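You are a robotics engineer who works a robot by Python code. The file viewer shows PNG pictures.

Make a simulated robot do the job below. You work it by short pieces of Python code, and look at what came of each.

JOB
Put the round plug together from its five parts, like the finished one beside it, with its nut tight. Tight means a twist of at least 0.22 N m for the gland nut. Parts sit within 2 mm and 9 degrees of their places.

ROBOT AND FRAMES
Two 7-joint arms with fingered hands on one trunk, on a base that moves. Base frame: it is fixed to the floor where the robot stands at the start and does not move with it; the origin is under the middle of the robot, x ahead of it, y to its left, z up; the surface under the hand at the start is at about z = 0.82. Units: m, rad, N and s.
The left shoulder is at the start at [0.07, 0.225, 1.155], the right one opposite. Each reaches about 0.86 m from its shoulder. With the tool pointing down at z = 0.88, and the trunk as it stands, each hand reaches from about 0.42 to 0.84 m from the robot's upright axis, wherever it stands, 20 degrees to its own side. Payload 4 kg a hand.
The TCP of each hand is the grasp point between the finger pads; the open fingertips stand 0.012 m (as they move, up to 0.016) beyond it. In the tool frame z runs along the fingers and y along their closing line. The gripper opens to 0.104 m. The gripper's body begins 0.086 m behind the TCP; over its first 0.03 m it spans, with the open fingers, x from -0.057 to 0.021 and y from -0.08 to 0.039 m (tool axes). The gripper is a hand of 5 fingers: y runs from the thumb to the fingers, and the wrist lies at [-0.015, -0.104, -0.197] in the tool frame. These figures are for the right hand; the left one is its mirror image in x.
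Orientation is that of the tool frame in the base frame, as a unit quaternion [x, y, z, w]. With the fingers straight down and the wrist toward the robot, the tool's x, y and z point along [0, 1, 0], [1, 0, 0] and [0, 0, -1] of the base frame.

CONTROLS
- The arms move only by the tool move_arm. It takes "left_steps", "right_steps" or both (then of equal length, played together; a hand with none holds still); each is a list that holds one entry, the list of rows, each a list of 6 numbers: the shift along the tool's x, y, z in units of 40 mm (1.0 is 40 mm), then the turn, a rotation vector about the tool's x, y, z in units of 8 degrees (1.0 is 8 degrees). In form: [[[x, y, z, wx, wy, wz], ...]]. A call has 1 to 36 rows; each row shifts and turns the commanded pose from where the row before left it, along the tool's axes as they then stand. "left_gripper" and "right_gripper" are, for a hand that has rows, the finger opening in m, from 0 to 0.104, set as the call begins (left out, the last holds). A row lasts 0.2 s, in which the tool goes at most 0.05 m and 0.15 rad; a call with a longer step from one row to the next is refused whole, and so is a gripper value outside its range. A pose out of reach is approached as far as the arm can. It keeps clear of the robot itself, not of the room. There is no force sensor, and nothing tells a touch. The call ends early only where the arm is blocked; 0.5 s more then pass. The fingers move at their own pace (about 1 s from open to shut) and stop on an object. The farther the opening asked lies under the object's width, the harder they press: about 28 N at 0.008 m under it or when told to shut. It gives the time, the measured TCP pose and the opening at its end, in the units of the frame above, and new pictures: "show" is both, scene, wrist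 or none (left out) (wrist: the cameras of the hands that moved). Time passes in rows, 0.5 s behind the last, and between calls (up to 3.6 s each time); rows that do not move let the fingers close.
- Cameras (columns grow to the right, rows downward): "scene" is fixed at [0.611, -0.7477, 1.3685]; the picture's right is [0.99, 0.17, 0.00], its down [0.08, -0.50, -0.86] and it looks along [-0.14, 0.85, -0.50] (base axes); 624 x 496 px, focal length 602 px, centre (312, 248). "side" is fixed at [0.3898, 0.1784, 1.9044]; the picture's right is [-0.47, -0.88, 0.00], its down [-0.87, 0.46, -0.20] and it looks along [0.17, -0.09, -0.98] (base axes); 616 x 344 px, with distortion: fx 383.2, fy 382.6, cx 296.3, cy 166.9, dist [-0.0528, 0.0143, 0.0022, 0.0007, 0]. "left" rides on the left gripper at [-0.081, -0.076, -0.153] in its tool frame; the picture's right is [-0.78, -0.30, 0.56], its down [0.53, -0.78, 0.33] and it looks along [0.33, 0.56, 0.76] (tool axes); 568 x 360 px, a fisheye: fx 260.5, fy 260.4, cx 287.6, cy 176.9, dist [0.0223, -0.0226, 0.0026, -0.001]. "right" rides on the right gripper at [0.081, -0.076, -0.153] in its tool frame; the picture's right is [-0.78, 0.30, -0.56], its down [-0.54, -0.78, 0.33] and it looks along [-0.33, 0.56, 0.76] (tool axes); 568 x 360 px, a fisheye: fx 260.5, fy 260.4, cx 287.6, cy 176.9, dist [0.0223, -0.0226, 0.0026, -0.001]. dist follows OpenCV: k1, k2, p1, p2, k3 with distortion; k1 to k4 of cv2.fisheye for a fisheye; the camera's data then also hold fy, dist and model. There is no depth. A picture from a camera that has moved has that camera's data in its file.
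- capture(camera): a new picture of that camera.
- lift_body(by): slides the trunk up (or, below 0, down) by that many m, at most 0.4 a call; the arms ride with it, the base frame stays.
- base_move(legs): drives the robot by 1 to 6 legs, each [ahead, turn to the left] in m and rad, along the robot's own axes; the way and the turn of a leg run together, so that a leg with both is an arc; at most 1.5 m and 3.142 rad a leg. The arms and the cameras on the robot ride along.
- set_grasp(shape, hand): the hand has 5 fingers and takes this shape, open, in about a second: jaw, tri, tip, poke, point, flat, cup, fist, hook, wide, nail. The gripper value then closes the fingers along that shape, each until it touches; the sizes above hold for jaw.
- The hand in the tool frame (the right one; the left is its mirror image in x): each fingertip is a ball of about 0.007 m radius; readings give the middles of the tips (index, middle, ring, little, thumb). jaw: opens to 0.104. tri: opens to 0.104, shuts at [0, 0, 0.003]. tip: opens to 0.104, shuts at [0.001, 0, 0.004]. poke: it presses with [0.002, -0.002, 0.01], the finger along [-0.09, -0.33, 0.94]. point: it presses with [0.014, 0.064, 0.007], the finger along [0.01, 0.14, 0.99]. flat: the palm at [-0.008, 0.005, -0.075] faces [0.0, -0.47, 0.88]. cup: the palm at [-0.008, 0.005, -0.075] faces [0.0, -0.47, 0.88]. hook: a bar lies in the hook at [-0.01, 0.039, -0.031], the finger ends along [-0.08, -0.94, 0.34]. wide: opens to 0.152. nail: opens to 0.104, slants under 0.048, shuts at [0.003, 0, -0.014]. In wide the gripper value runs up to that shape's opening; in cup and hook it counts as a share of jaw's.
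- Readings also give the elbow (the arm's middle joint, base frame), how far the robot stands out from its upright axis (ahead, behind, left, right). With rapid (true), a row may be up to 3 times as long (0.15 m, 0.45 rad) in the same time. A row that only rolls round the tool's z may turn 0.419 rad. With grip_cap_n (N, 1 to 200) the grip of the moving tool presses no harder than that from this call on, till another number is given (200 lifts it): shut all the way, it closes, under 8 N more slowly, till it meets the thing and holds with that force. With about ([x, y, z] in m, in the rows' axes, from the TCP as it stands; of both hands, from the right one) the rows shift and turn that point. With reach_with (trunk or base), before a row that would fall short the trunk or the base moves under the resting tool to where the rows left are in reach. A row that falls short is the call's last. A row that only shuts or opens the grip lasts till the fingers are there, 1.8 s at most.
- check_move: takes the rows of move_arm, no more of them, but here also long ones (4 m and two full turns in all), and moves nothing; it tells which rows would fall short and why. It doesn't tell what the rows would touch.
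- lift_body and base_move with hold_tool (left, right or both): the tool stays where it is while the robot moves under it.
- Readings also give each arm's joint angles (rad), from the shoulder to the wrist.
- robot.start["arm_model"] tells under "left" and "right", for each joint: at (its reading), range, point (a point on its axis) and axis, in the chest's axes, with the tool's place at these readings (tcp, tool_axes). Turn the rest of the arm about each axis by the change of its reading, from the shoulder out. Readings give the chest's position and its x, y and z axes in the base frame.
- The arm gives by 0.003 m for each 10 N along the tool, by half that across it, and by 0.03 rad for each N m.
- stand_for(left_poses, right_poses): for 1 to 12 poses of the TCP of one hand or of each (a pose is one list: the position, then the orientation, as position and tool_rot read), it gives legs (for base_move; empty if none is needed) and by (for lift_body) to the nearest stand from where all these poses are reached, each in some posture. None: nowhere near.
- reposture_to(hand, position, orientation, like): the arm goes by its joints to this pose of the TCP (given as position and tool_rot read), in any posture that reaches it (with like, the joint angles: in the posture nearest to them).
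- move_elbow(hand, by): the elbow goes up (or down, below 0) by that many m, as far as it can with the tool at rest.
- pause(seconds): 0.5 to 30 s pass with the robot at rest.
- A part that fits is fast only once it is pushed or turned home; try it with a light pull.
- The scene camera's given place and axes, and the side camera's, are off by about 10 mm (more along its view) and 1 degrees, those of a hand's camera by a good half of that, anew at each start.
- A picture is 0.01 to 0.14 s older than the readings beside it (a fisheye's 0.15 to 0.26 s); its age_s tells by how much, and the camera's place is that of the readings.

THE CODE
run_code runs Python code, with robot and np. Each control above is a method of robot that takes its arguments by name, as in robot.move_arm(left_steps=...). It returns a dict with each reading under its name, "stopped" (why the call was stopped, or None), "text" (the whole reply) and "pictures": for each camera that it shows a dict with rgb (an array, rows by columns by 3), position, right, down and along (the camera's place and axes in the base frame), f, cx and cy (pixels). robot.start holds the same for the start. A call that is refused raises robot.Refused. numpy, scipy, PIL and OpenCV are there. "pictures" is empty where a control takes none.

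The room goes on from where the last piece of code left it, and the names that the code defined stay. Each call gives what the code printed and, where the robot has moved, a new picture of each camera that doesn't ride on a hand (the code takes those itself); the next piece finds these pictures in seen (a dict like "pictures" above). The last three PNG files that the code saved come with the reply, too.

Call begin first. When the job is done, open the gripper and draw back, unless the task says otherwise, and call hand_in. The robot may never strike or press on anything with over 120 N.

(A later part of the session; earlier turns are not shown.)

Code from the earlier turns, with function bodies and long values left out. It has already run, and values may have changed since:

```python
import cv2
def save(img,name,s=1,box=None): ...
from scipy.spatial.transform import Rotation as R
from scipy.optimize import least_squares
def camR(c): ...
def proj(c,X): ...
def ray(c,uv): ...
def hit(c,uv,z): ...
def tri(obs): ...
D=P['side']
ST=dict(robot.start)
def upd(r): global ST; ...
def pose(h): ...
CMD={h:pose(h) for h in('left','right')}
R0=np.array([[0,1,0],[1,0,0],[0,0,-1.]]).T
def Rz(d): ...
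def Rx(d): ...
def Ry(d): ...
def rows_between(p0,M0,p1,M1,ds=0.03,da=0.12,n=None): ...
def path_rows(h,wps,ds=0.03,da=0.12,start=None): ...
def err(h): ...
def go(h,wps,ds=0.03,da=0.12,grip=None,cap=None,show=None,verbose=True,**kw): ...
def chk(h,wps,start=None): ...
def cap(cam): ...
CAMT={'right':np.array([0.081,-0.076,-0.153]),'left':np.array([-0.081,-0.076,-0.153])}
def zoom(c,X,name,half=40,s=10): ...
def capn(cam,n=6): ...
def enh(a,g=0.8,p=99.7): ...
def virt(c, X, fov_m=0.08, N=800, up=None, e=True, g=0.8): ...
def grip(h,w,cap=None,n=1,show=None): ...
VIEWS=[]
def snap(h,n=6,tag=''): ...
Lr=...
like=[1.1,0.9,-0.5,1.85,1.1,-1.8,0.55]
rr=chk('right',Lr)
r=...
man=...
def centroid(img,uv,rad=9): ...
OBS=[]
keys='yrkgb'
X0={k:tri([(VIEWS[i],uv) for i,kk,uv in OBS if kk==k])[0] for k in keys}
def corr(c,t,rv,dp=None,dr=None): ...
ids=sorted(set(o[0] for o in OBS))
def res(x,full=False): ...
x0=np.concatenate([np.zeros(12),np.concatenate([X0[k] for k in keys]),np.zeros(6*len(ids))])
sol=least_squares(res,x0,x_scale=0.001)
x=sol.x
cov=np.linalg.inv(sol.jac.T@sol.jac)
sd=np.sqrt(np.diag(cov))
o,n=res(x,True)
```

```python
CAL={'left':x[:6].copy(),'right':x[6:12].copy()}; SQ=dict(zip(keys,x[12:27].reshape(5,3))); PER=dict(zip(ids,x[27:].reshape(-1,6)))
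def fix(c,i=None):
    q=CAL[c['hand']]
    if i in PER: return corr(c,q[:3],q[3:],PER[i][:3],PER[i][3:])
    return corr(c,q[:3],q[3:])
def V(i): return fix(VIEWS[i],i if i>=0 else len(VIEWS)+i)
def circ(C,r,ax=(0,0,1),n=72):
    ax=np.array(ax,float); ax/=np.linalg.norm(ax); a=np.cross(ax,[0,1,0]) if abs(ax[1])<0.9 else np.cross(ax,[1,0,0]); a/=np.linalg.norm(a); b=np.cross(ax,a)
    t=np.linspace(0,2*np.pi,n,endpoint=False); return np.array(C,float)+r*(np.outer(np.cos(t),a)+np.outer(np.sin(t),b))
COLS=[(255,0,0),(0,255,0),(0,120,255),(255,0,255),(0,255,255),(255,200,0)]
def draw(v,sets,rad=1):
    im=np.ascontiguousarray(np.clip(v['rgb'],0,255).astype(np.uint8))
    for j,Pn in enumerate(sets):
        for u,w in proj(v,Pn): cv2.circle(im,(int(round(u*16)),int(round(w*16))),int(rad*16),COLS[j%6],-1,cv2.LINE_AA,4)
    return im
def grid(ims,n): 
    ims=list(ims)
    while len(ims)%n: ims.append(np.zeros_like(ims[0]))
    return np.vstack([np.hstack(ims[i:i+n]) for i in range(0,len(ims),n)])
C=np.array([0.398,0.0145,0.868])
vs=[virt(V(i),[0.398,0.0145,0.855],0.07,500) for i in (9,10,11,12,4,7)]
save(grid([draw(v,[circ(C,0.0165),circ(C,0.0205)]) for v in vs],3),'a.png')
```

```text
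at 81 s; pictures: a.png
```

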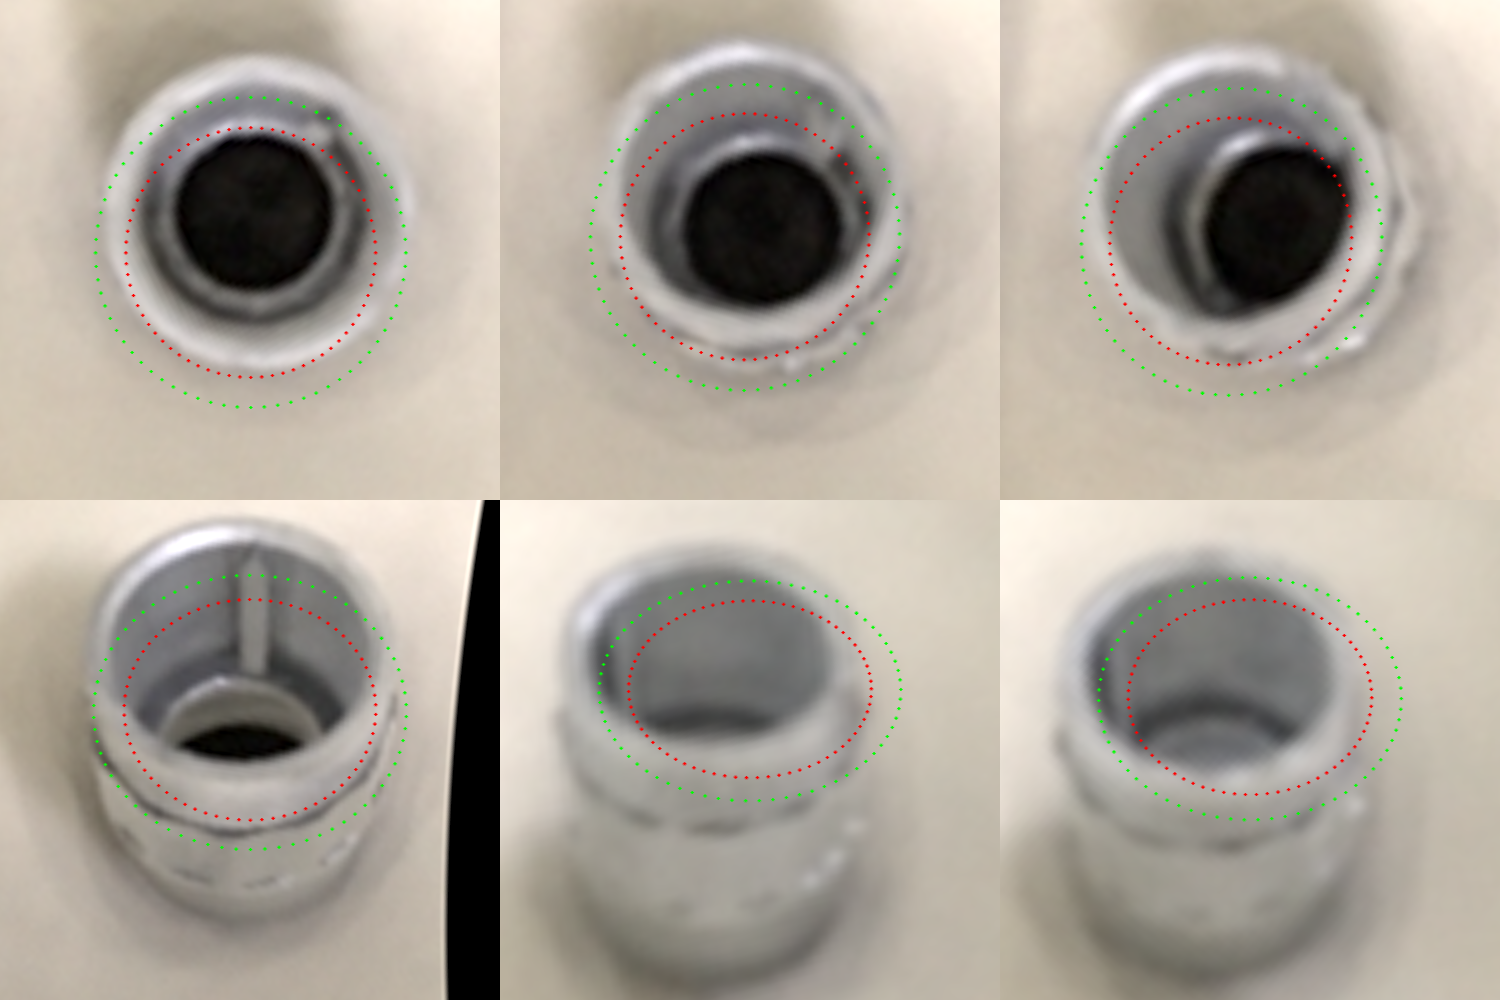

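```python
def fitcirc(picks,C0,r0,fixz=None,fixr=None):
    def f(x):
        out=[]
        z=x[2] if fixz is None else fixz; r=x[3] if fixr is None else fixr
        for v,pts in picks:
            for uv in pts:
                X=hit(v,uv,z); out.append((np.hypot(X[0]-x[0],X[1]-x[1])-r)*1000)
        out+=[(x[2]-C0[2])*1e-1,(x[3]-r0)*1e-1]
        return out
    s=least_squares(f,list(C0)+[r0],x_scale=0.001); print('fit',s.x,'rms mm',np.sqrt(np.mean(s.fun**2)).round(2)); return s.x
pk=[(vs[3],[(108,145),(238,40),(372,150),(240,260)]),(vs[4],[(87,155),(210,68),(332,160),(205,240)]),(vs[5],[(87,165),(210,74),(330,165),(210,272)]),(vs[2],[(102,200),(230,78),(352,205),(228,322)]),(vs[1],[(122,200),(248,68),(372,195),(248,310)])]
s=fitcirc(pk,C,0.0165); C=s[:3]; rb=s[3]
vs=[virt(V(i),C-[0,0,0.018],0.07,500) for i in (9,10,11,12,4,7)]
def at(C,z): return np.array([C[0],C[1],z])
save(grid([draw(v,[circ(C,rb),circ(at(C,C[2]+0.002),0.0205),circ(at(C,C[2]-0.028),rb),circ(at(C,0.82),0.0205)]) for v in vs],3),'a.png')
```

```text
fit [0.4031 0.0135 0.8742 0.0164] rms mm 0.45
at 81 s; pictures: a.png
```

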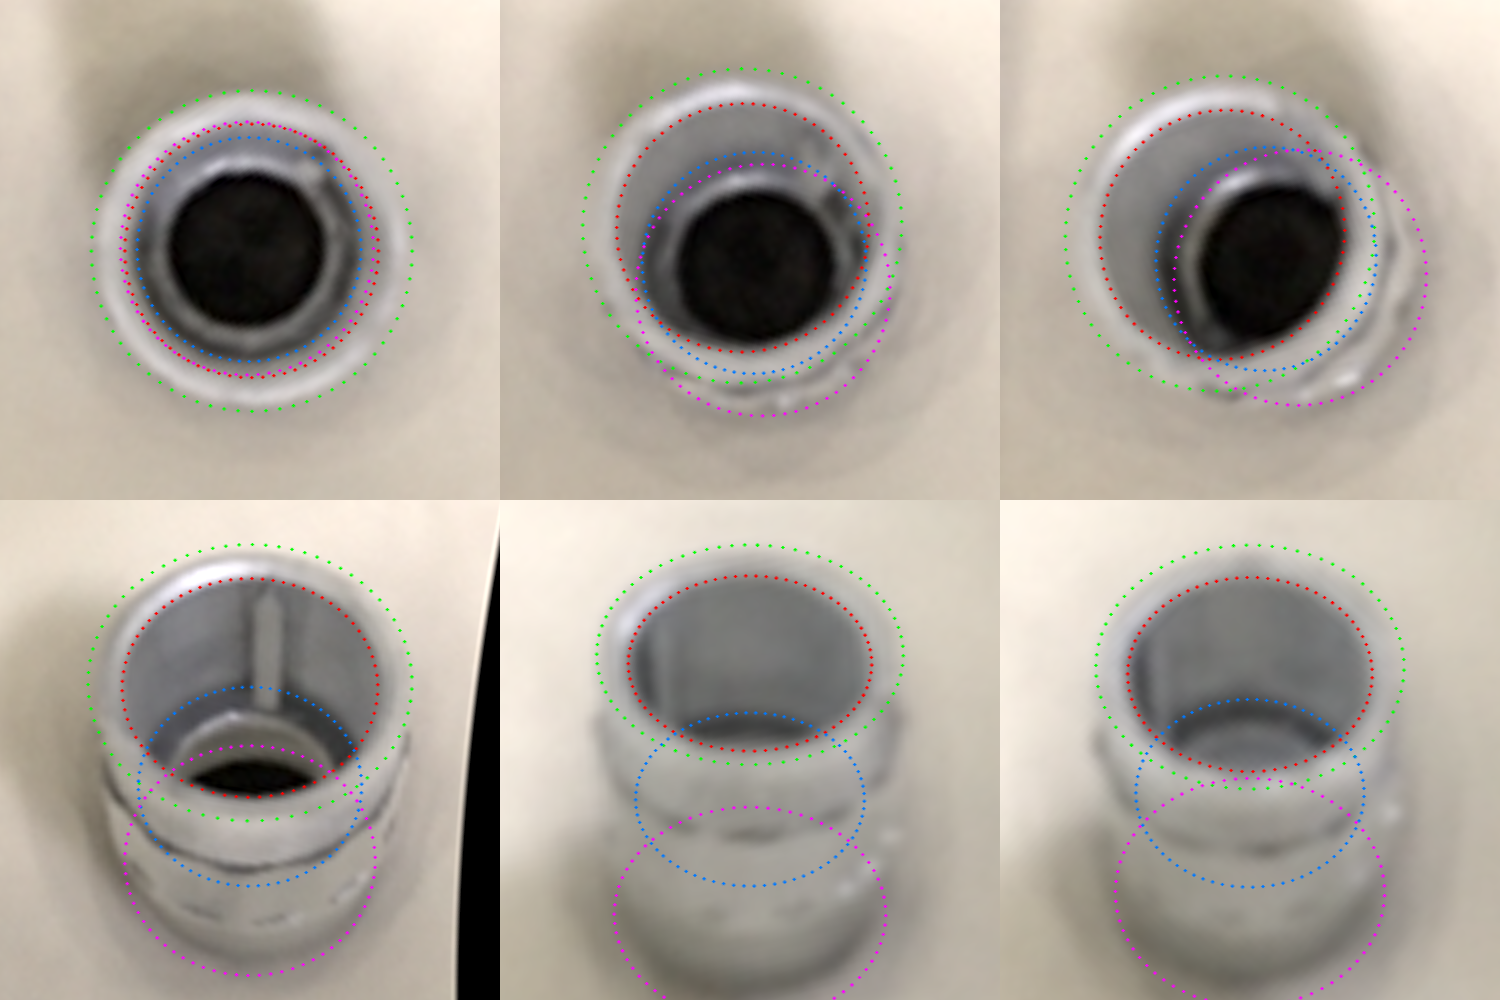

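```python
SH=C.copy()
def az(X,C): return np.degrees(np.arctan2(X[1]-C[1],X[0]-C[0])).round(1), np.hypot(X[0]-C[0],X[1]-C[1]).round(4)
print('key',az(hit(vs[3],(266,207),0.847),SH),az(hit(vs[3],(254,207),0.847),SH),az(hit(vs[3],(279,207),0.847),SH),az(hit(vs[0],(315,165),0.86),SH))
vi=[virt(V(i),[0.743,0.4256,0.845],0.06,750) for i in (1,2)]
save(grid([v['rgb'] for v in vi],2),'a.png')
```

```text
key (np.float64(-40.5), np.float64(0.0125)) (np.float64(-32.2), np.float64(0.0123)) (np.float64(-49.0), np.float64(0.0131)) (np.float64(-37.6), np.float64(0.0147))
at 81 s; pictures: a.png
```

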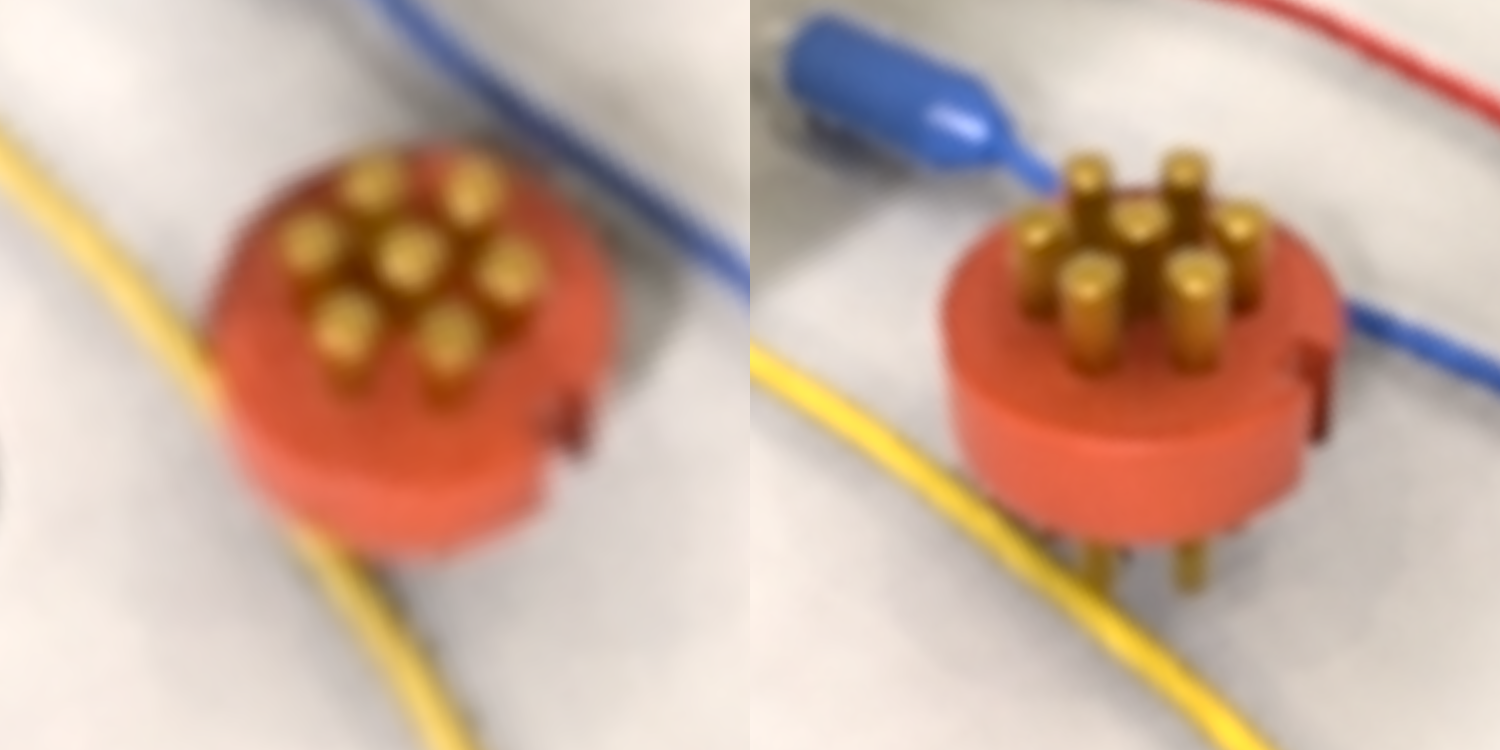

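```python
A=[(410,256),(374,183),(472,190),(510,268),(448,336),(348,326),(310,242)]
B=[(1138,220),(1087,172),(1185,168),(1240,221),(1196,272),(1091,274),(1040,228)]
T=[tri([(vi[0],a),(vi[1],(b[0]-750,b[1]))]) for a,b in zip(A,B)]
for t in T: print(t)
Ci=np.mean([t[0] for t in T],0); print(Ci,[az(t[0],Ci) for t in T[1:]])
for uv,n in [((390,436),'disc top front'),((390,542),'disc bottom front')]:
    d=ray(vi[1],uv); o=vi[1]['position']
    ts=np.linspace(0.1,0.25,3000); X=o+np.outer(ts,d); k=np.argmax(np.hypot(X[:,0]-Ci[0],X[:,1]-Ci[1])<0.016); print(n,X[k])
d=ray(vi[1],(441,590)); ts=np.linspace(0.1,0.25,3000); X=vi[1]['position']+np.outer(ts,d); k=np.argmin(np.hypot(X[:,0]-T[4][0][0],X[:,1]-T[4][0][1])); print('pin bottom',X[k])
zt=Ci[2]-0.010
for uv in [(553,392),(580,346),(545,365)]: print(az(hit(vi[1],uv,zt),Ci))
for uv in [(548,440),(592,388)]: print(az(hit(vi[0],uv,zt),Ci))
save(grid([draw(v,[circ(at(Ci,zt),0.016),circ(at(Ci,zt-0.012),0.016)]) for v in vi],2),'a.png')
```

```text
(array([0.7472, 0.4265, 0.8573]), [array([-6.1, -2.7]), array([6.4, 1.8])])
(array([0.75  , 0.4331, 0.8575]), [array([-6.3, -2.5]), array([6.5, 1.6])])
(array([0.7551, 0.4271, 0.8572]), [array([-4.9, -2.3]), array([5.1, 1.5])])
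(array([0.7521, 0.4204, 0.8566]), [array([-4.6, -2.4]), array([4.8, 1.6])])
(array([0.7439, 0.4193, 0.8576]), [array([-5.5, -2.7]), array([5.9, 1.9])])
(array([0.739 , 0.4253, 0.8581]), [array([-7.1, -3. ]), array([7.6, 2. ])])
(array([0.7433, 0.4332, 0.8563]), [array([-3.9, -1.5]), array([4.1, 1. ])])
[0.7472 0.4264 0.8572] [(np.float64(67.1), np.float64(0.0072)), (np.float64(5.4), np.float64(0.0079)), (np.float64(-51.0), np.float64(0.0078)), (np.float64(-115.3), np.float64(0.0078)), (np.float64(-172.3), np.float64(0.0083)), (np.float64(120.3), np.float64(0.0079))]
disc top front [0.7335 0.4181 0.8498]
disc bottom front [0.7336 0.4181 0.8383]
pin bottom [0.7439 0.4193 0.822 ]
(np.float64(-91.8), np.float64(0.0148))
(np.float64(-68.9), np.float64(0.0151))
(np.float64(-81.4), np.float64(0.0129))
(np.float64(-90.3), np.float64(0.0156))
(np.float64(-68.8), np.float64(0.016))
at 81 s; pictures: a.png
```

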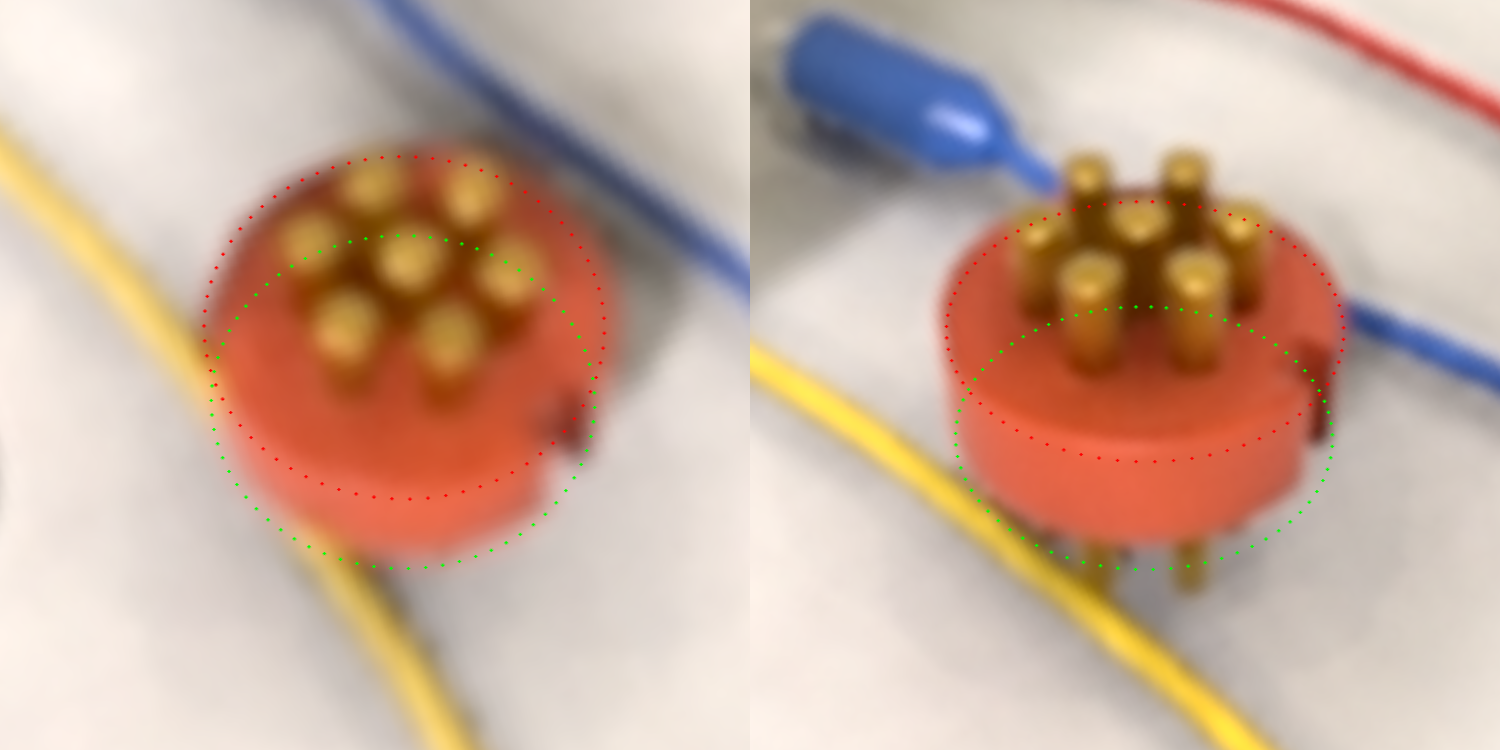

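```python
INS=Ci.copy()
for uv in [(405,222),(433,226),(497,200),(428,222),(460,120),(420,290)]:
    print(uv,hit(D,uv,0.0),hit(D,uv,0.3))
Ls=[([0.50,-0.12,1.0],R0),([0.52,-0.28,1.0],R0),([0.645,-0.27,0.95],Rz(-10)@R0),([0.655,-0.275,0.88],Rz(-10)@R0)]
rr=chk('right',Ls)
print(Rz(-10)@R0@CAMT['right'])
```

```text
(405, 222) [ 0.2314 -0.3462  0.    ] [ 0.2564 -0.2636  0.3   ]
(433, 226) [ 0.1486 -0.4592  0.    ] [ 0.1866 -0.3588  0.3   ]
(497, 200) [ 0.1045 -0.8167  0.    ] [ 0.1494 -0.66    0.3   ]
(428, 222) [ 0.1772 -0.4475  0.    ] [ 0.2107 -0.3489  0.3   ]
(460, 120) [ 0.5491 -0.8796  0.    ] [ 0.524  -0.7129  0.3   ]
(420, 290) [-0.0816 -0.2432 -0.    ] [-0.0074 -0.1768  0.3   ]
every row is in reach
right fingertips at the last pose, as now bent (base frame): [[0.678, -0.27, 0.876], [0.675, -0.288, 0.876], [0.643, -0.298, 0.935], [0.64, -0.309, 0.942], [0.632, -0.271, 0.877]]
[-0.0608  0.093   0.153 ]
at 81 s; pictures: scene, side
```

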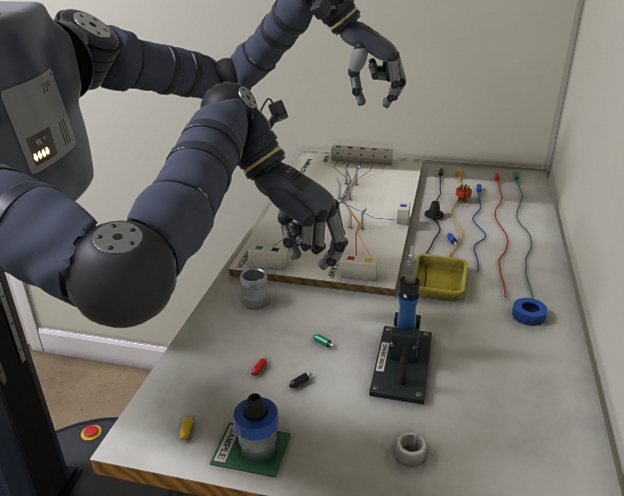

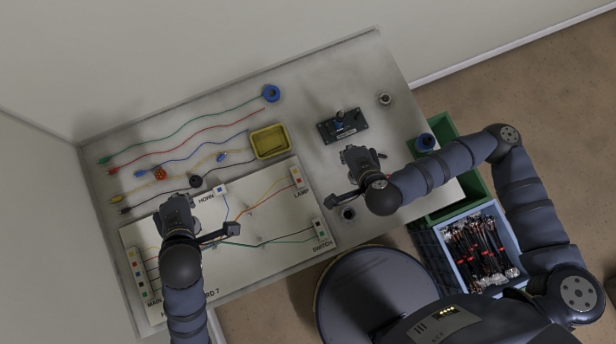

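```python
go('right',Ls[:2]); snap('right',4)
go('right',[([0.56,-0.29,0.94],Rz(-10)@R0)]); snap('right',4)
go('right',[([0.655,-0.275,0.94],Rz(-10)@R0),([0.655,-0.275,0.875],Rz(-10)@R0)]); snap('right',6)
go('right',[([0.70,-0.335,0.875],Rz(0)@R0)]); snap('right',6)
n=len(VIEWS); print(n)
vsl=[virt(V(i),[0.645,-0.253,0.835],0.06,500) for i in (n-3,n-2,n-1)]
vsa=[virt(V(i),[0.47,-0.272,0.865],0.12,500) for i in (n-4,n-3,n-2)]
save(grid([v['rgb'] for v in vsl+vsa],3),'a.png')
```

```text
right at [ 0.5199 -0.2802  0.9991] err [-0.1 -0.2 -0.9] [ 0.24 -0.08 -0.32] w 0.0298 t 83.1
view 15 right err [-0.2  0.2 -1. ] [ 0.16 -0.16 -0.32] elbow [0.2117, -0.5199, 1.1314]
right at [ 0.5594 -0.2907  0.9389] err [-0.6 -0.7 -1.1] [-0.09 -0.07  0.02] w 0.0298 t 84.8
view 16 right err [-0.4 -0.3 -0.9] [-0.09 -0.07  0.1 ] elbow [0.2366, -0.5074, 1.1135]
right at [ 0.6554 -0.275   0.8757] err [0.4 0.  0.7] [-0.09 -0.07  0.1 ] w 0.0298 t 87.1
view 17 right err [0.2 0.1 0.7] [-0.09 -0.07  0.1 ] elbow [0.2984, -0.453, 1.0809]
right at [ 0.6995 -0.3366  0.8756] err [-0.5 -1.6  0.6] [ 0.08 -0.08  0.  ] w 0.0298 t 88.6
view 18 right err [-0.6 -1.4  0.9] [ 0.   -0.16 -0.08] elbow [0.3019, -0.4516, 1.0859]
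19
code5:8: RuntimeWarning: invalid value encountered in divide
  a=np.asarray(a,float); hi=np.percentile(a,p); return np.clip((np.clip(a/hi,0,1))**g*255,0,255)
code1:10: RuntimeWarning: invalid value encountered in cast
  im=Image.fromarray(np.asarray(img).astype(np.uint8))
at 89 s; pictures: scene, side, a.png
```

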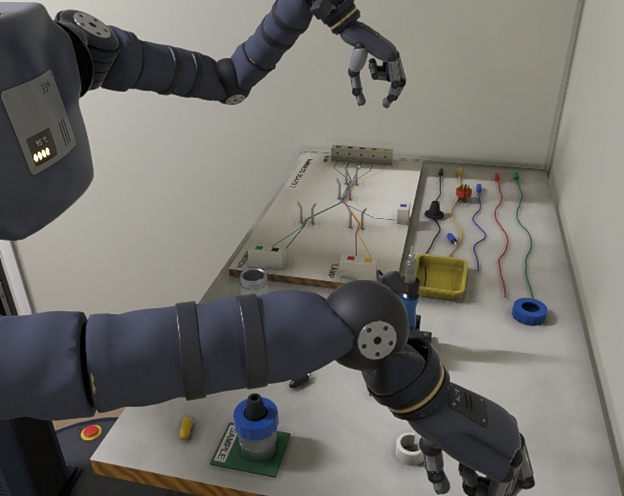

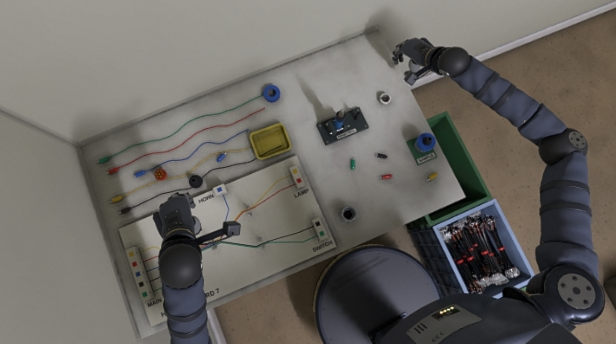

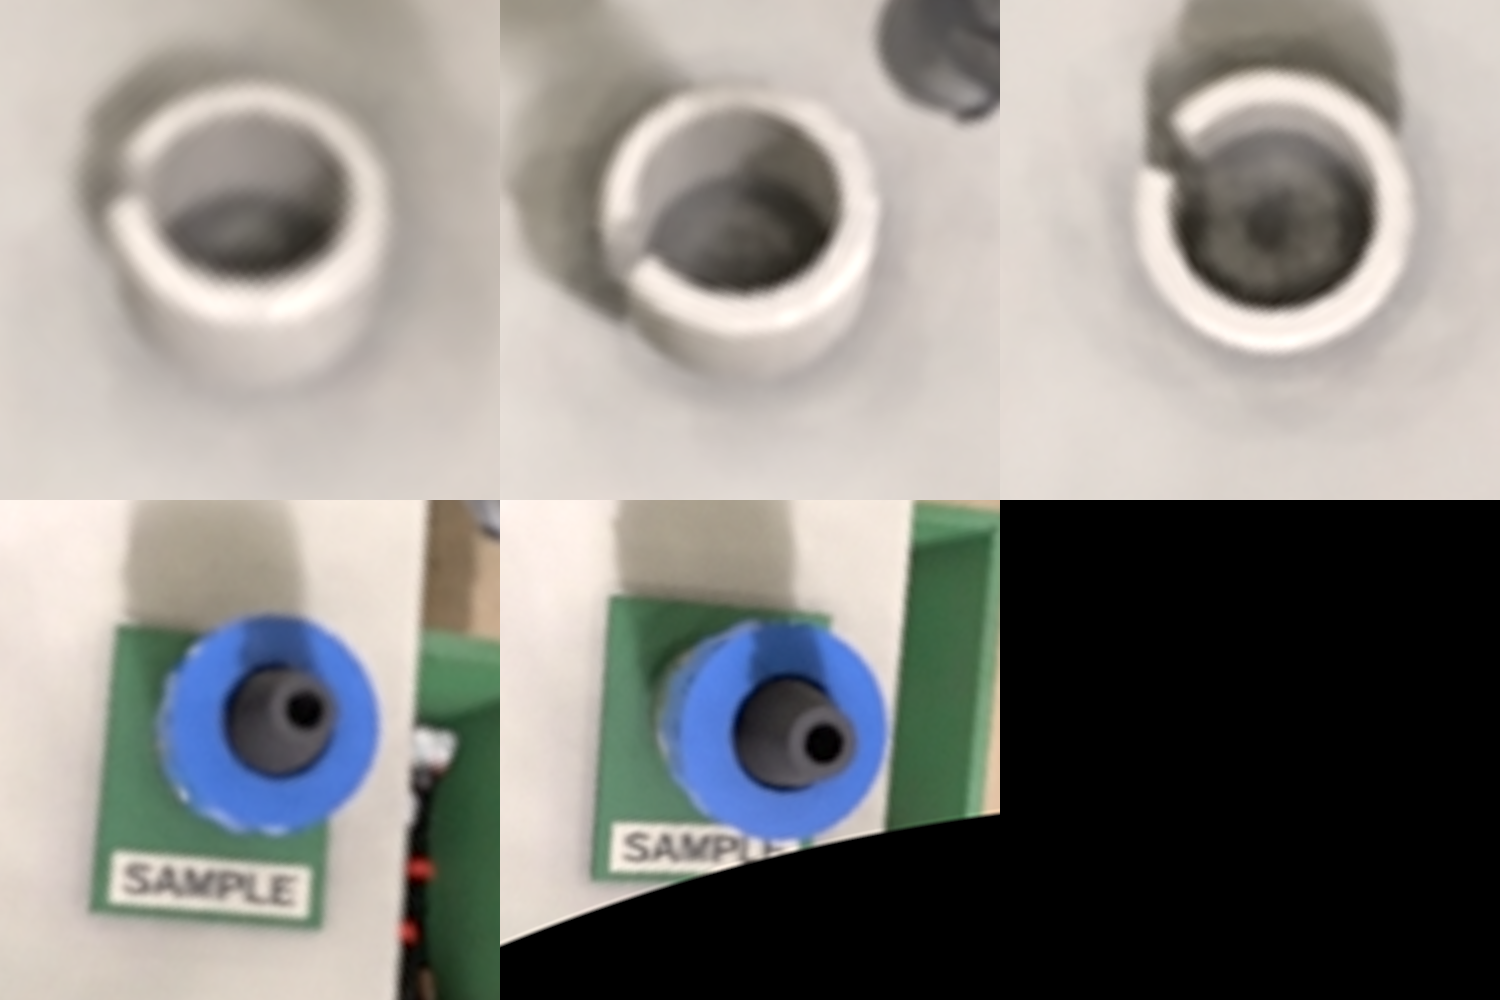

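```python
pk=[(vsl[0],[(252,80),(388,200),(112,215)]),(vsl[1],[(103,205),(240,85),(378,205),(243,335)]),(vsl[2],[(135,215),(275,67),(413,210),(275,353)])]
s=fitcirc(pk,[0.648,-0.253,0.842],0.016); SL=s[:3].copy()
pk=[(vsl[0],[(250,110),(355,195),(252,280),(148,192)]),(vsl[1],[(136,200),(240,108),(343,200),(242,295)]),(vsl[2],[(172,210),(275,103),(377,210),(275,312)])]
s2=fitcirc(pk,[0.648,-0.253,0.842],0.012)
print([az(hit(vsl[2],uv,SL[2]),SL) for uv in [(155,172),(186,134)]],[az(hit(vsl[1],uv,SL[2]),SL) for uv in [(122,218),(143,264)]])
save(grid([draw(v,[circ(SL,s[3]),circ(SL,s2[3]),circ(at(SL,0.823),s[3]),circ(at(SL,0.823),s2[3])]) for v in vsl],3),'a.png')
print(tri([(vsa[0],(305,211)),(vsa[1],(324,245))]))
go('right',[([0.66,-0.32,0.98],R0),([0.52,-0.28,1.02],R0)])
```

```text
fit [ 0.6492 -0.2554  0.8388  0.0166] rms mm 0.62
fit [ 0.6493 -0.2556  0.8397  0.0122] rms mm 0.47
[(np.float64(70.6), np.float64(0.0143)), (np.float64(46.6), np.float64(0.0135))] [(np.float64(46.1), np.float64(0.0134)), (np.float64(74.1), np.float64(0.0133))]
(array([ 0.4751, -0.2752,  0.9049]), [array([ 2.3, -1. ]), array([-2.4,  1. ])])
right at [ 0.5186 -0.2813  1.0217] err [-1.4 -1.3  1.7] [ 0.   -0.32  0.  ] w 0.0298 t 91.5
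at 91 s; pictures: scene, side, a.png
```

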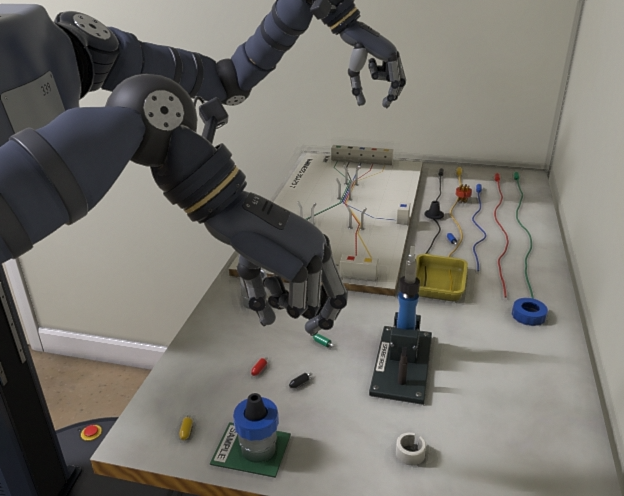

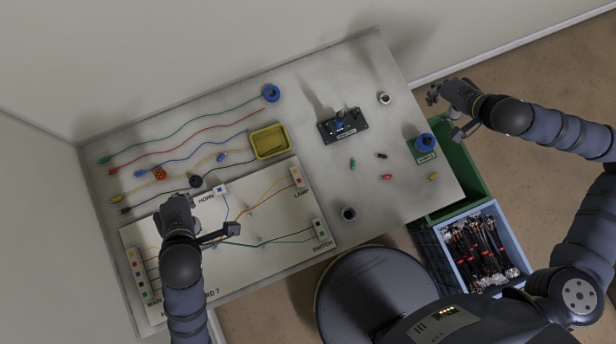

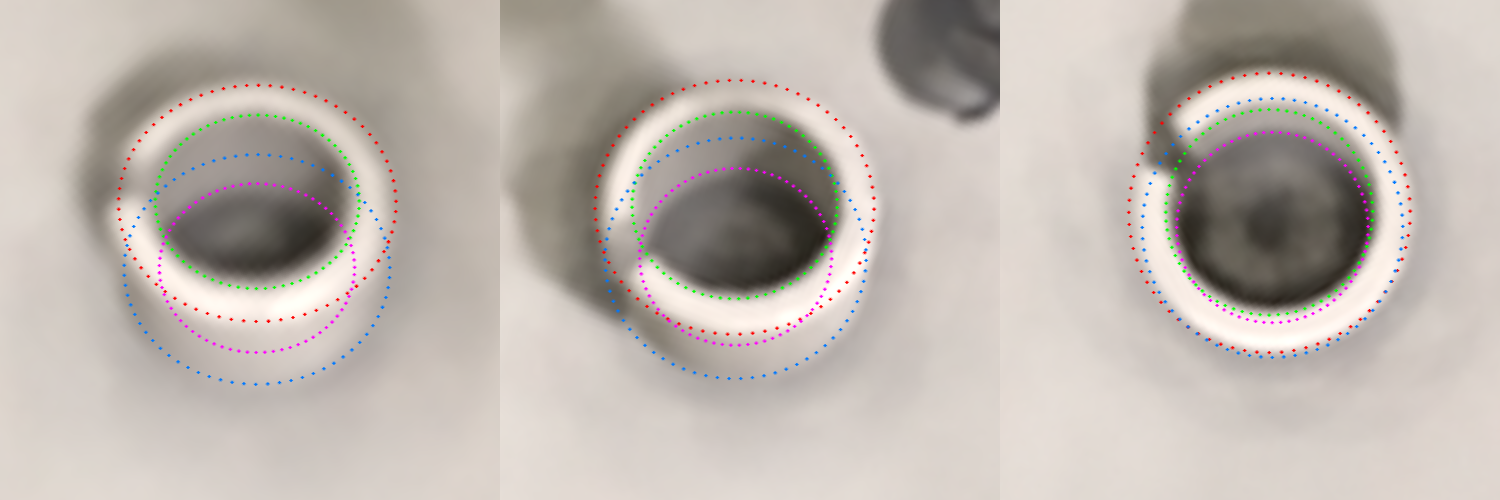

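```python
Y=lambda d: Rz(d)@R0
NEW=np.array([0.48,-0.005])
Ls=[([0.45,-0.08,1.0],Y(40)),([SH[0],SH[1],0.93],Y(110)),([SH[0],SH[1],0.86],Y(110)),([SH[0],SH[1],0.875],Y(110)),([0.45,0.0,0.875],Y(40)),([NEW[0],NEW[1],0.875],Y(-30)),([NEW[0],NEW[1],0.86],Y(-30))]
rr=chk('right',Ls)
grip('right',0.062)
go('right',Ls[:2]); go('right',[([SH[0],SH[1],0.895],Y(110))]); c=snap('right',4); print(ST['right_joint angles'])
def tips(h,c=None):
    p,M=pose(h) if c is None else c['meas']; T=np.array(ST[h+'_fingertips'] if c is None else c['tips']); return p+T@M.T
def sph(v,X,r=0.007):
    d=np.array(X)-v['position']; return circ(X,r,d,30)
v=virt(V(-1),[SH[0],SH[1],0.88],0.11,900); T=tips('right')
save(draw(v,[circ(SH,0.0164),sph(v,T[0]),sph(v,T[1]),sph(v,T[4])]),'a.png')
```

```text
every row is in reach
right fingertips at the last pose, as now bent (base frame): [[0.503, -0.008, 0.856], [0.494, -0.023, 0.856], [0.461, -0.023, 0.915], [0.454, -0.032, 0.922], [0.46, 0.007, 0.857]]
right w 0.0606 tips [[0.0096, 0.038, 0.004], [-0.0087, 0.0384, 0.0046], [-0.025, -0.0064, -0.0557], [-0.0362, -0.0078, -0.0624], [-0.0002, -0.0392, 0.0031]]
right at [0.4041 0.0112 0.9281] err [ 1.  -2.3 -1.9] [ 0.13 -0.09 -0.08] w 0.0606 t 96.8
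right at [0.4052 0.0118 0.8952] err [ 2.1 -1.7  0.2] [0.   0.   0.04] w 0.0606 t 97.7
view 19 right err [ 2.  -1.9  0.5] [0.   0.   0.04] elbow [0.3472, -0.3734, 1.0578]
[1.227, 0.52, -1.347, 1.862, 1.689, -1.18, -0.682]
at 98 s; pictures: scene, side, a.png
```

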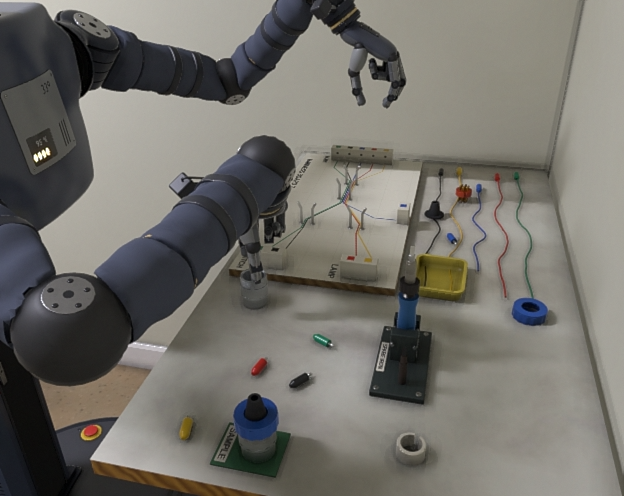

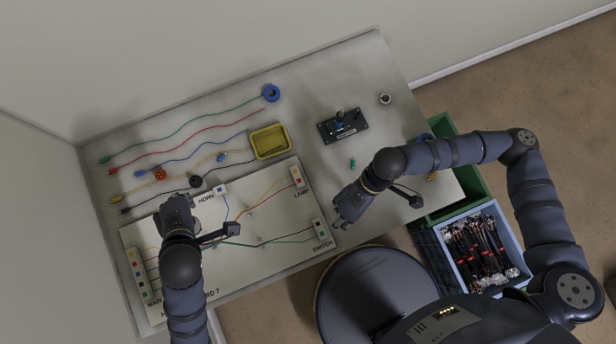

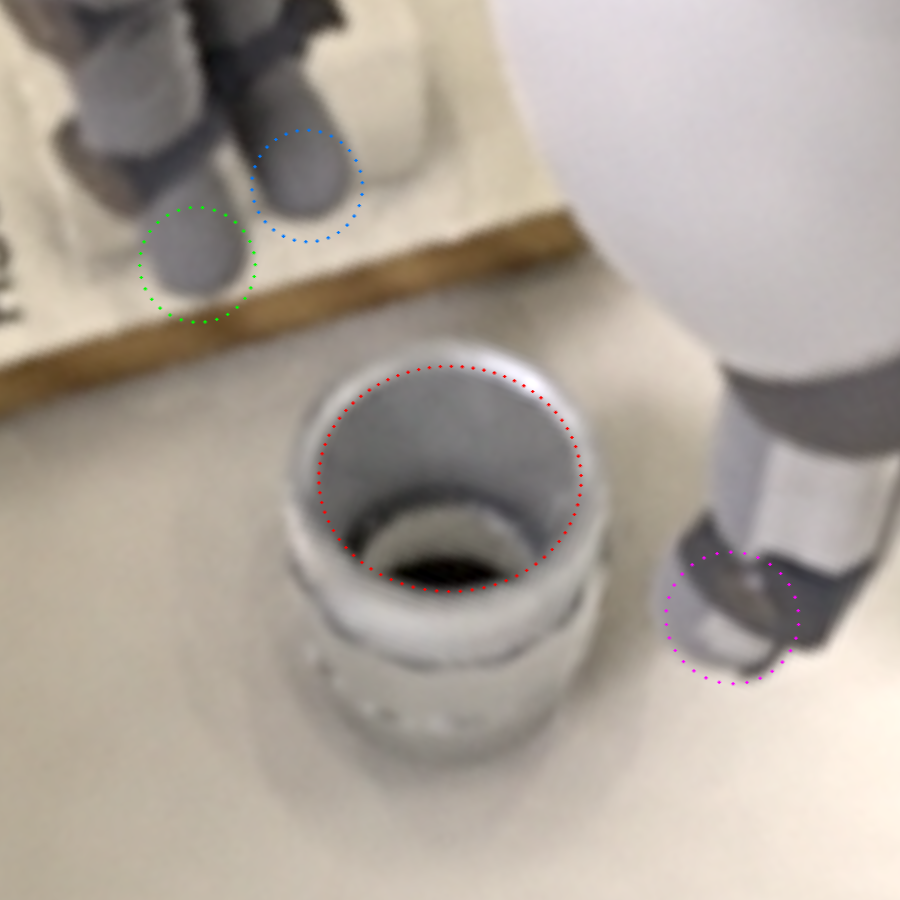

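```python
for h in('left','right'):
    out=[]
    for i,c in enumerate(VIEWS):
        if c['hand']!=h: continue
        p,M=c['meas']; t=M.T@(c['position']-p); Rc=camR(c)@M
        out.append(np.concatenate([t*1000,R.from_matrix(Rc).as_rotvec()*57.3]))
    out=np.array(out); print(h,out.mean(0),out.std(0))
    print(out[:,:3]-out[:,:3].mean(0))
MOUNT={}
for h in('left','right'):
    cs=[c for c in VIEWS if c['hand']==h]
    MOUNT[h]=(np.mean([c['meas'][1].T@(c['position']-c['meas'][0]) for c in cs],0),R.from_matrix([camR(c)@c['meas'][1] for c in cs]).mean().as_matrix())
def tcp_from_cam(c,h=None):
    h=h or c['hand']; t,Rc=MOUNT[h]; M=camR(c).T@Rc; u,_,vt=np.linalg.svd(M); M=u@vt; return np.array(c['position'])-M@t,M
```

```text
left [ -81.6339  -76.5535 -153.3649   38.6284   38.4528  143.6063] [1.0108 1.137  0.661  0.0782 0.1108 0.0859]
[[-0.7661  0.2535  0.2649]
 [ 0.6172  1.1702  0.1725]
 [ 1.0503 -0.5192 -0.3823]
 [ 0.3339 -1.6815 -0.3144]
 [-2.026   0.5686  1.1748]
 [ 0.9284 -0.0901 -0.9239]
 [ 1.0673  1.9636 -0.7808]
 [-0.903   0.0426  0.8595]
 [-0.302  -1.7077 -0.0702]]
right [  81.4008  -75.7285 -152.1893   38.6263  -38.4588 -143.6717] [0.4217 0.7377 0.7426 0.1225 0.1273 0.0577]
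[[ 0.5579  0.9252  0.1447]
 [-0.0514 -0.0339 -0.0107]
 [-0.5115 -0.6427 -0.873 ]
 [ 0.2716 -1.3342  0.0814]
 [ 0.2099  1.0147  0.5202]
 [-0.6794  0.5991  0.1347]
 [-0.4997 -0.5965 -0.7977]
 [ 0.6715 -0.5276 -1.0335]
 [-0.1303 -0.4927  1.6676]
 [-0.107   0.7418  0.5769]
 [ 0.2684  0.3468 -0.4107]]
at 98 s; pictures: none, as the robot has not moved
```

```python
for h in MOUNT: MOUNT[h]=(0.5*MOUNT[h][0]+0.5*CAMT[h],MOUNT[h][1])
def est(h,c=None):
    if c is None: c=cap(h); p1,M1=pose(h)
    else: p1,M1=c['meas']
    p2,M2=tcp_from_cam(c,h)
    return (p1+p2)/2, R.from_matrix([M1,M2]).mean().as_matrix()
def fine(h,p,M,tol=0.0007,it=2,**kw):
    p=np.array(p,float)
    r=go(h,[(p,M)],verbose=False,**kw)
    if r['stopped']: return r
    for i in range(it+1):
        pe,Me=est(h); e=pe-p; er=R.from_matrix(Me@M.T).magnitude()
        if (np.linalg.norm(e)<tol and er<0.006) or i==it: break
        CMD[h]=(pe,Me); r=go(h,[(p,M)],verbose=False)
    print(h,'fine err',np.round(e*1000,1),np.degrees(er).round(2),'n',i,'t',ST['t']); return r
fine('right',[SH[0],SH[1],0.885],Y(110))
fine('right',[SH[0],SH[1],0.860],Y(110),ds=0.015)
grip('right',0.0,cap=15,n=3)
go('right',[([SH[0],SH[1],0.875],Y(110))],ds=0.008)
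c=snap('right',4)
v=virt(V(-1),[SH[0],SH[1],0.87],0.11,900); T=tips('right')
save(draw(v,[circ(SH+[0,0,0.015],0.0164),sph(v,T[0]),sph(v,T[1]),sph(v,T[4])]),'a.png')
```

```text
right fine err [0.2 0.2 0. ] 0.12 n 1 t 99.2
right fine err [-0.2 -0.8  0.4] 0.09 n 2 t 101.0
right w 0.0338 tips [[0.0084, 0.0231, 0.0039], [-0.0088, 0.0234, 0.0036], [-0.0246, -0.0069, -0.0628], [-0.0358, -0.0071, -0.069], [-0.0001, -0.0266, 0.0031]]
right at [0.4008 0.0132 0.8743] err [-2.3 -0.3 -0.7] [ 0.    0.   -0.08] w 0.0338 t 104.0
view 20 right err [-2.3 -0.2 -0.8] [0.   0.   0.04] elbow [0.3465, -0.3701, 1.0473]
at 105 s; pictures: scene, side, a.png
```

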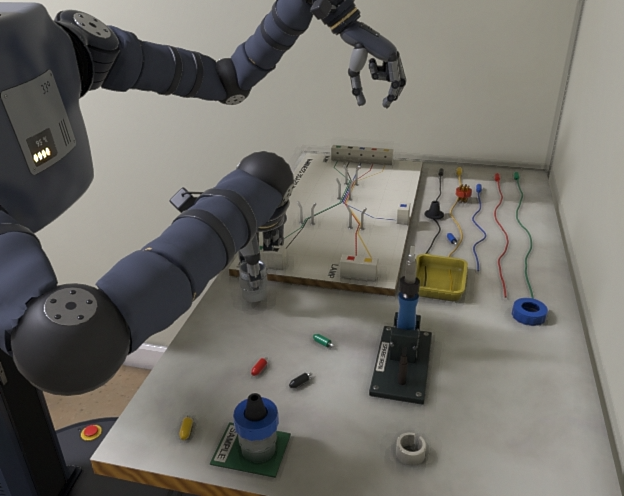

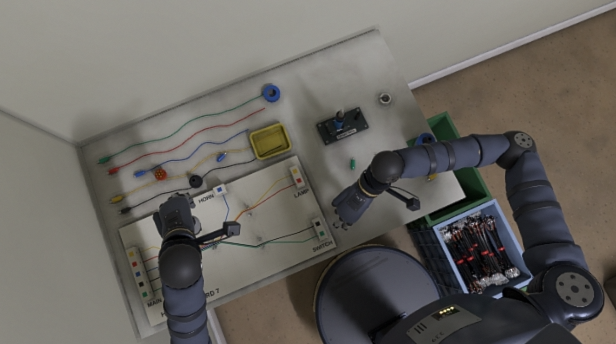

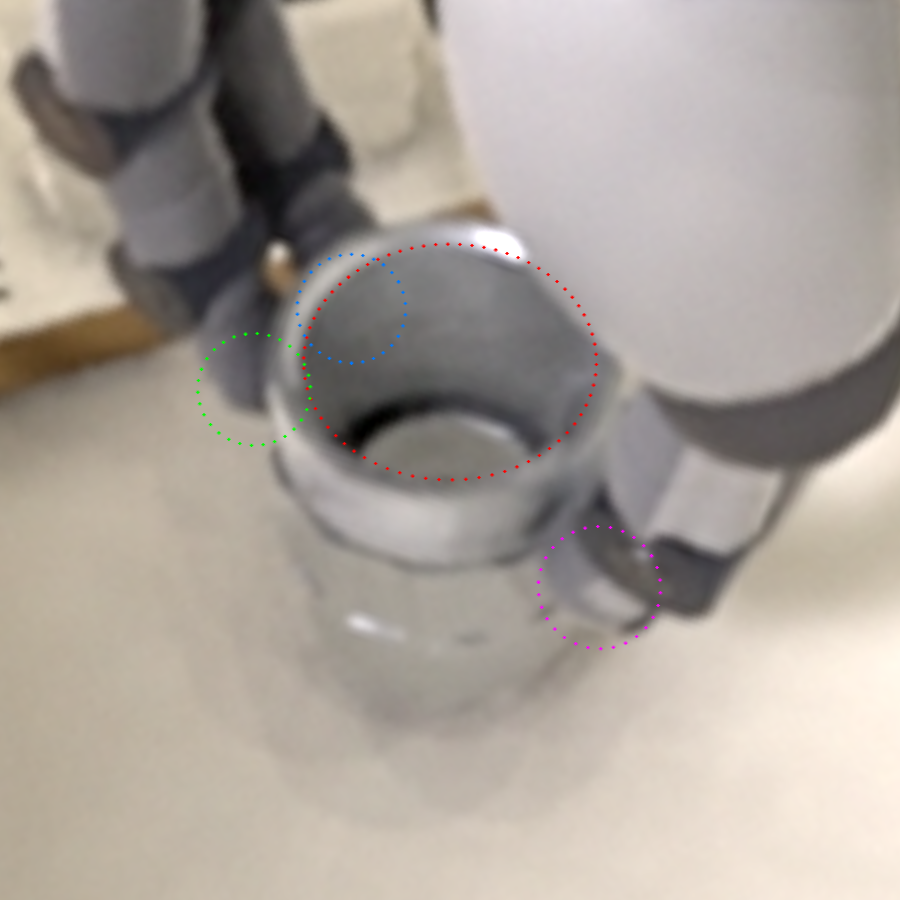

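```python
r=go('right',[([0.45,0.0,0.877],Y(40)),([NEW[0],NEW[1],0.875],Y(-30))],ds=0.02,da=0.12)
if not r['stopped']:
    fine('right',[NEW[0],NEW[1],0.865],Y(-30),ds=0.005)
    go('right',[([NEW[0],NEW[1],0.8595],Y(-30))],ds=0.003)
    grip('right',0.062,n=2)
    go('right',[([NEW[0],NEW[1],0.92],Y(-30))],ds=0.015)
    c=snap('right',4)
    go('right',[([0.50,-0.03,0.93],Y(20))]); snap('right',4)
    go('right',[([0.50,-0.06,0.93],Y(80))]); snap('right',4)
    C=np.array([NEW[0],NEW[1],SH[2]])
    vs=[virt(V(i),C-[0,0,0.012],0.07,500) for i in (-3,-2,-1)]
    save(grid([draw(v,[circ(C,0.0164)]) for v in vs],3),'a.png')
```

```text
right at [ 0.4785 -0.0059  0.8755] err [-1.5 -0.9  0.5] [ 0.06 -0.1   0.16] w 0.0338 t 109.4
right fine err [ 0.1  0.2 -0. ] 0.16 n 0 t 110.2
right at [ 0.4812 -0.0059  0.8606] err [ 1.2 -0.9  1.1] [ 0.    0.   -0.25] w 0.0331 t 110.8
right w 0.0635 tips [[0.0075, 0.0385, 0.0039], [-0.0091, 0.0378, 0.0044], [-0.0247, -0.0078, -0.0565], [-0.0369, -0.0079, -0.0633], [0.0005, -0.0385, 0.003]]
right at [ 0.4788 -0.0064  0.9217] err [-1.2 -1.4  1.7] [ 0.16 -0.04 -0.16] w 0.0635 t 114.0
view 21 right err [-1.  -1.5  1.5] [ 0.2   0.11 -0.25] elbow [0.4005, -0.274, 1.1246]
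right at [ 0.5005 -0.0304  0.9319] err [ 0.5 -0.4  1.9] [-0.06  0.32 -0.05] w 0.0635 t 116.5
view 22 right err [ 0.4 -0.2  2. ] [ 0.04  0.25 -0.21] elbow [0.3588, -0.3859, 1.1564]
right at [ 0.4996 -0.0607  0.9305] err [-0.4 -0.7  0.5] [0.12 0.1  0.02] w 0.0635 t 119.3
view 23 right err [ 0.  -0.7  0.3] [ 0.02  0.23 -0.1 ] elbow [0.3313, -0.4281, 1.1482]
at 120 s; pictures: scene, side, a.png
```

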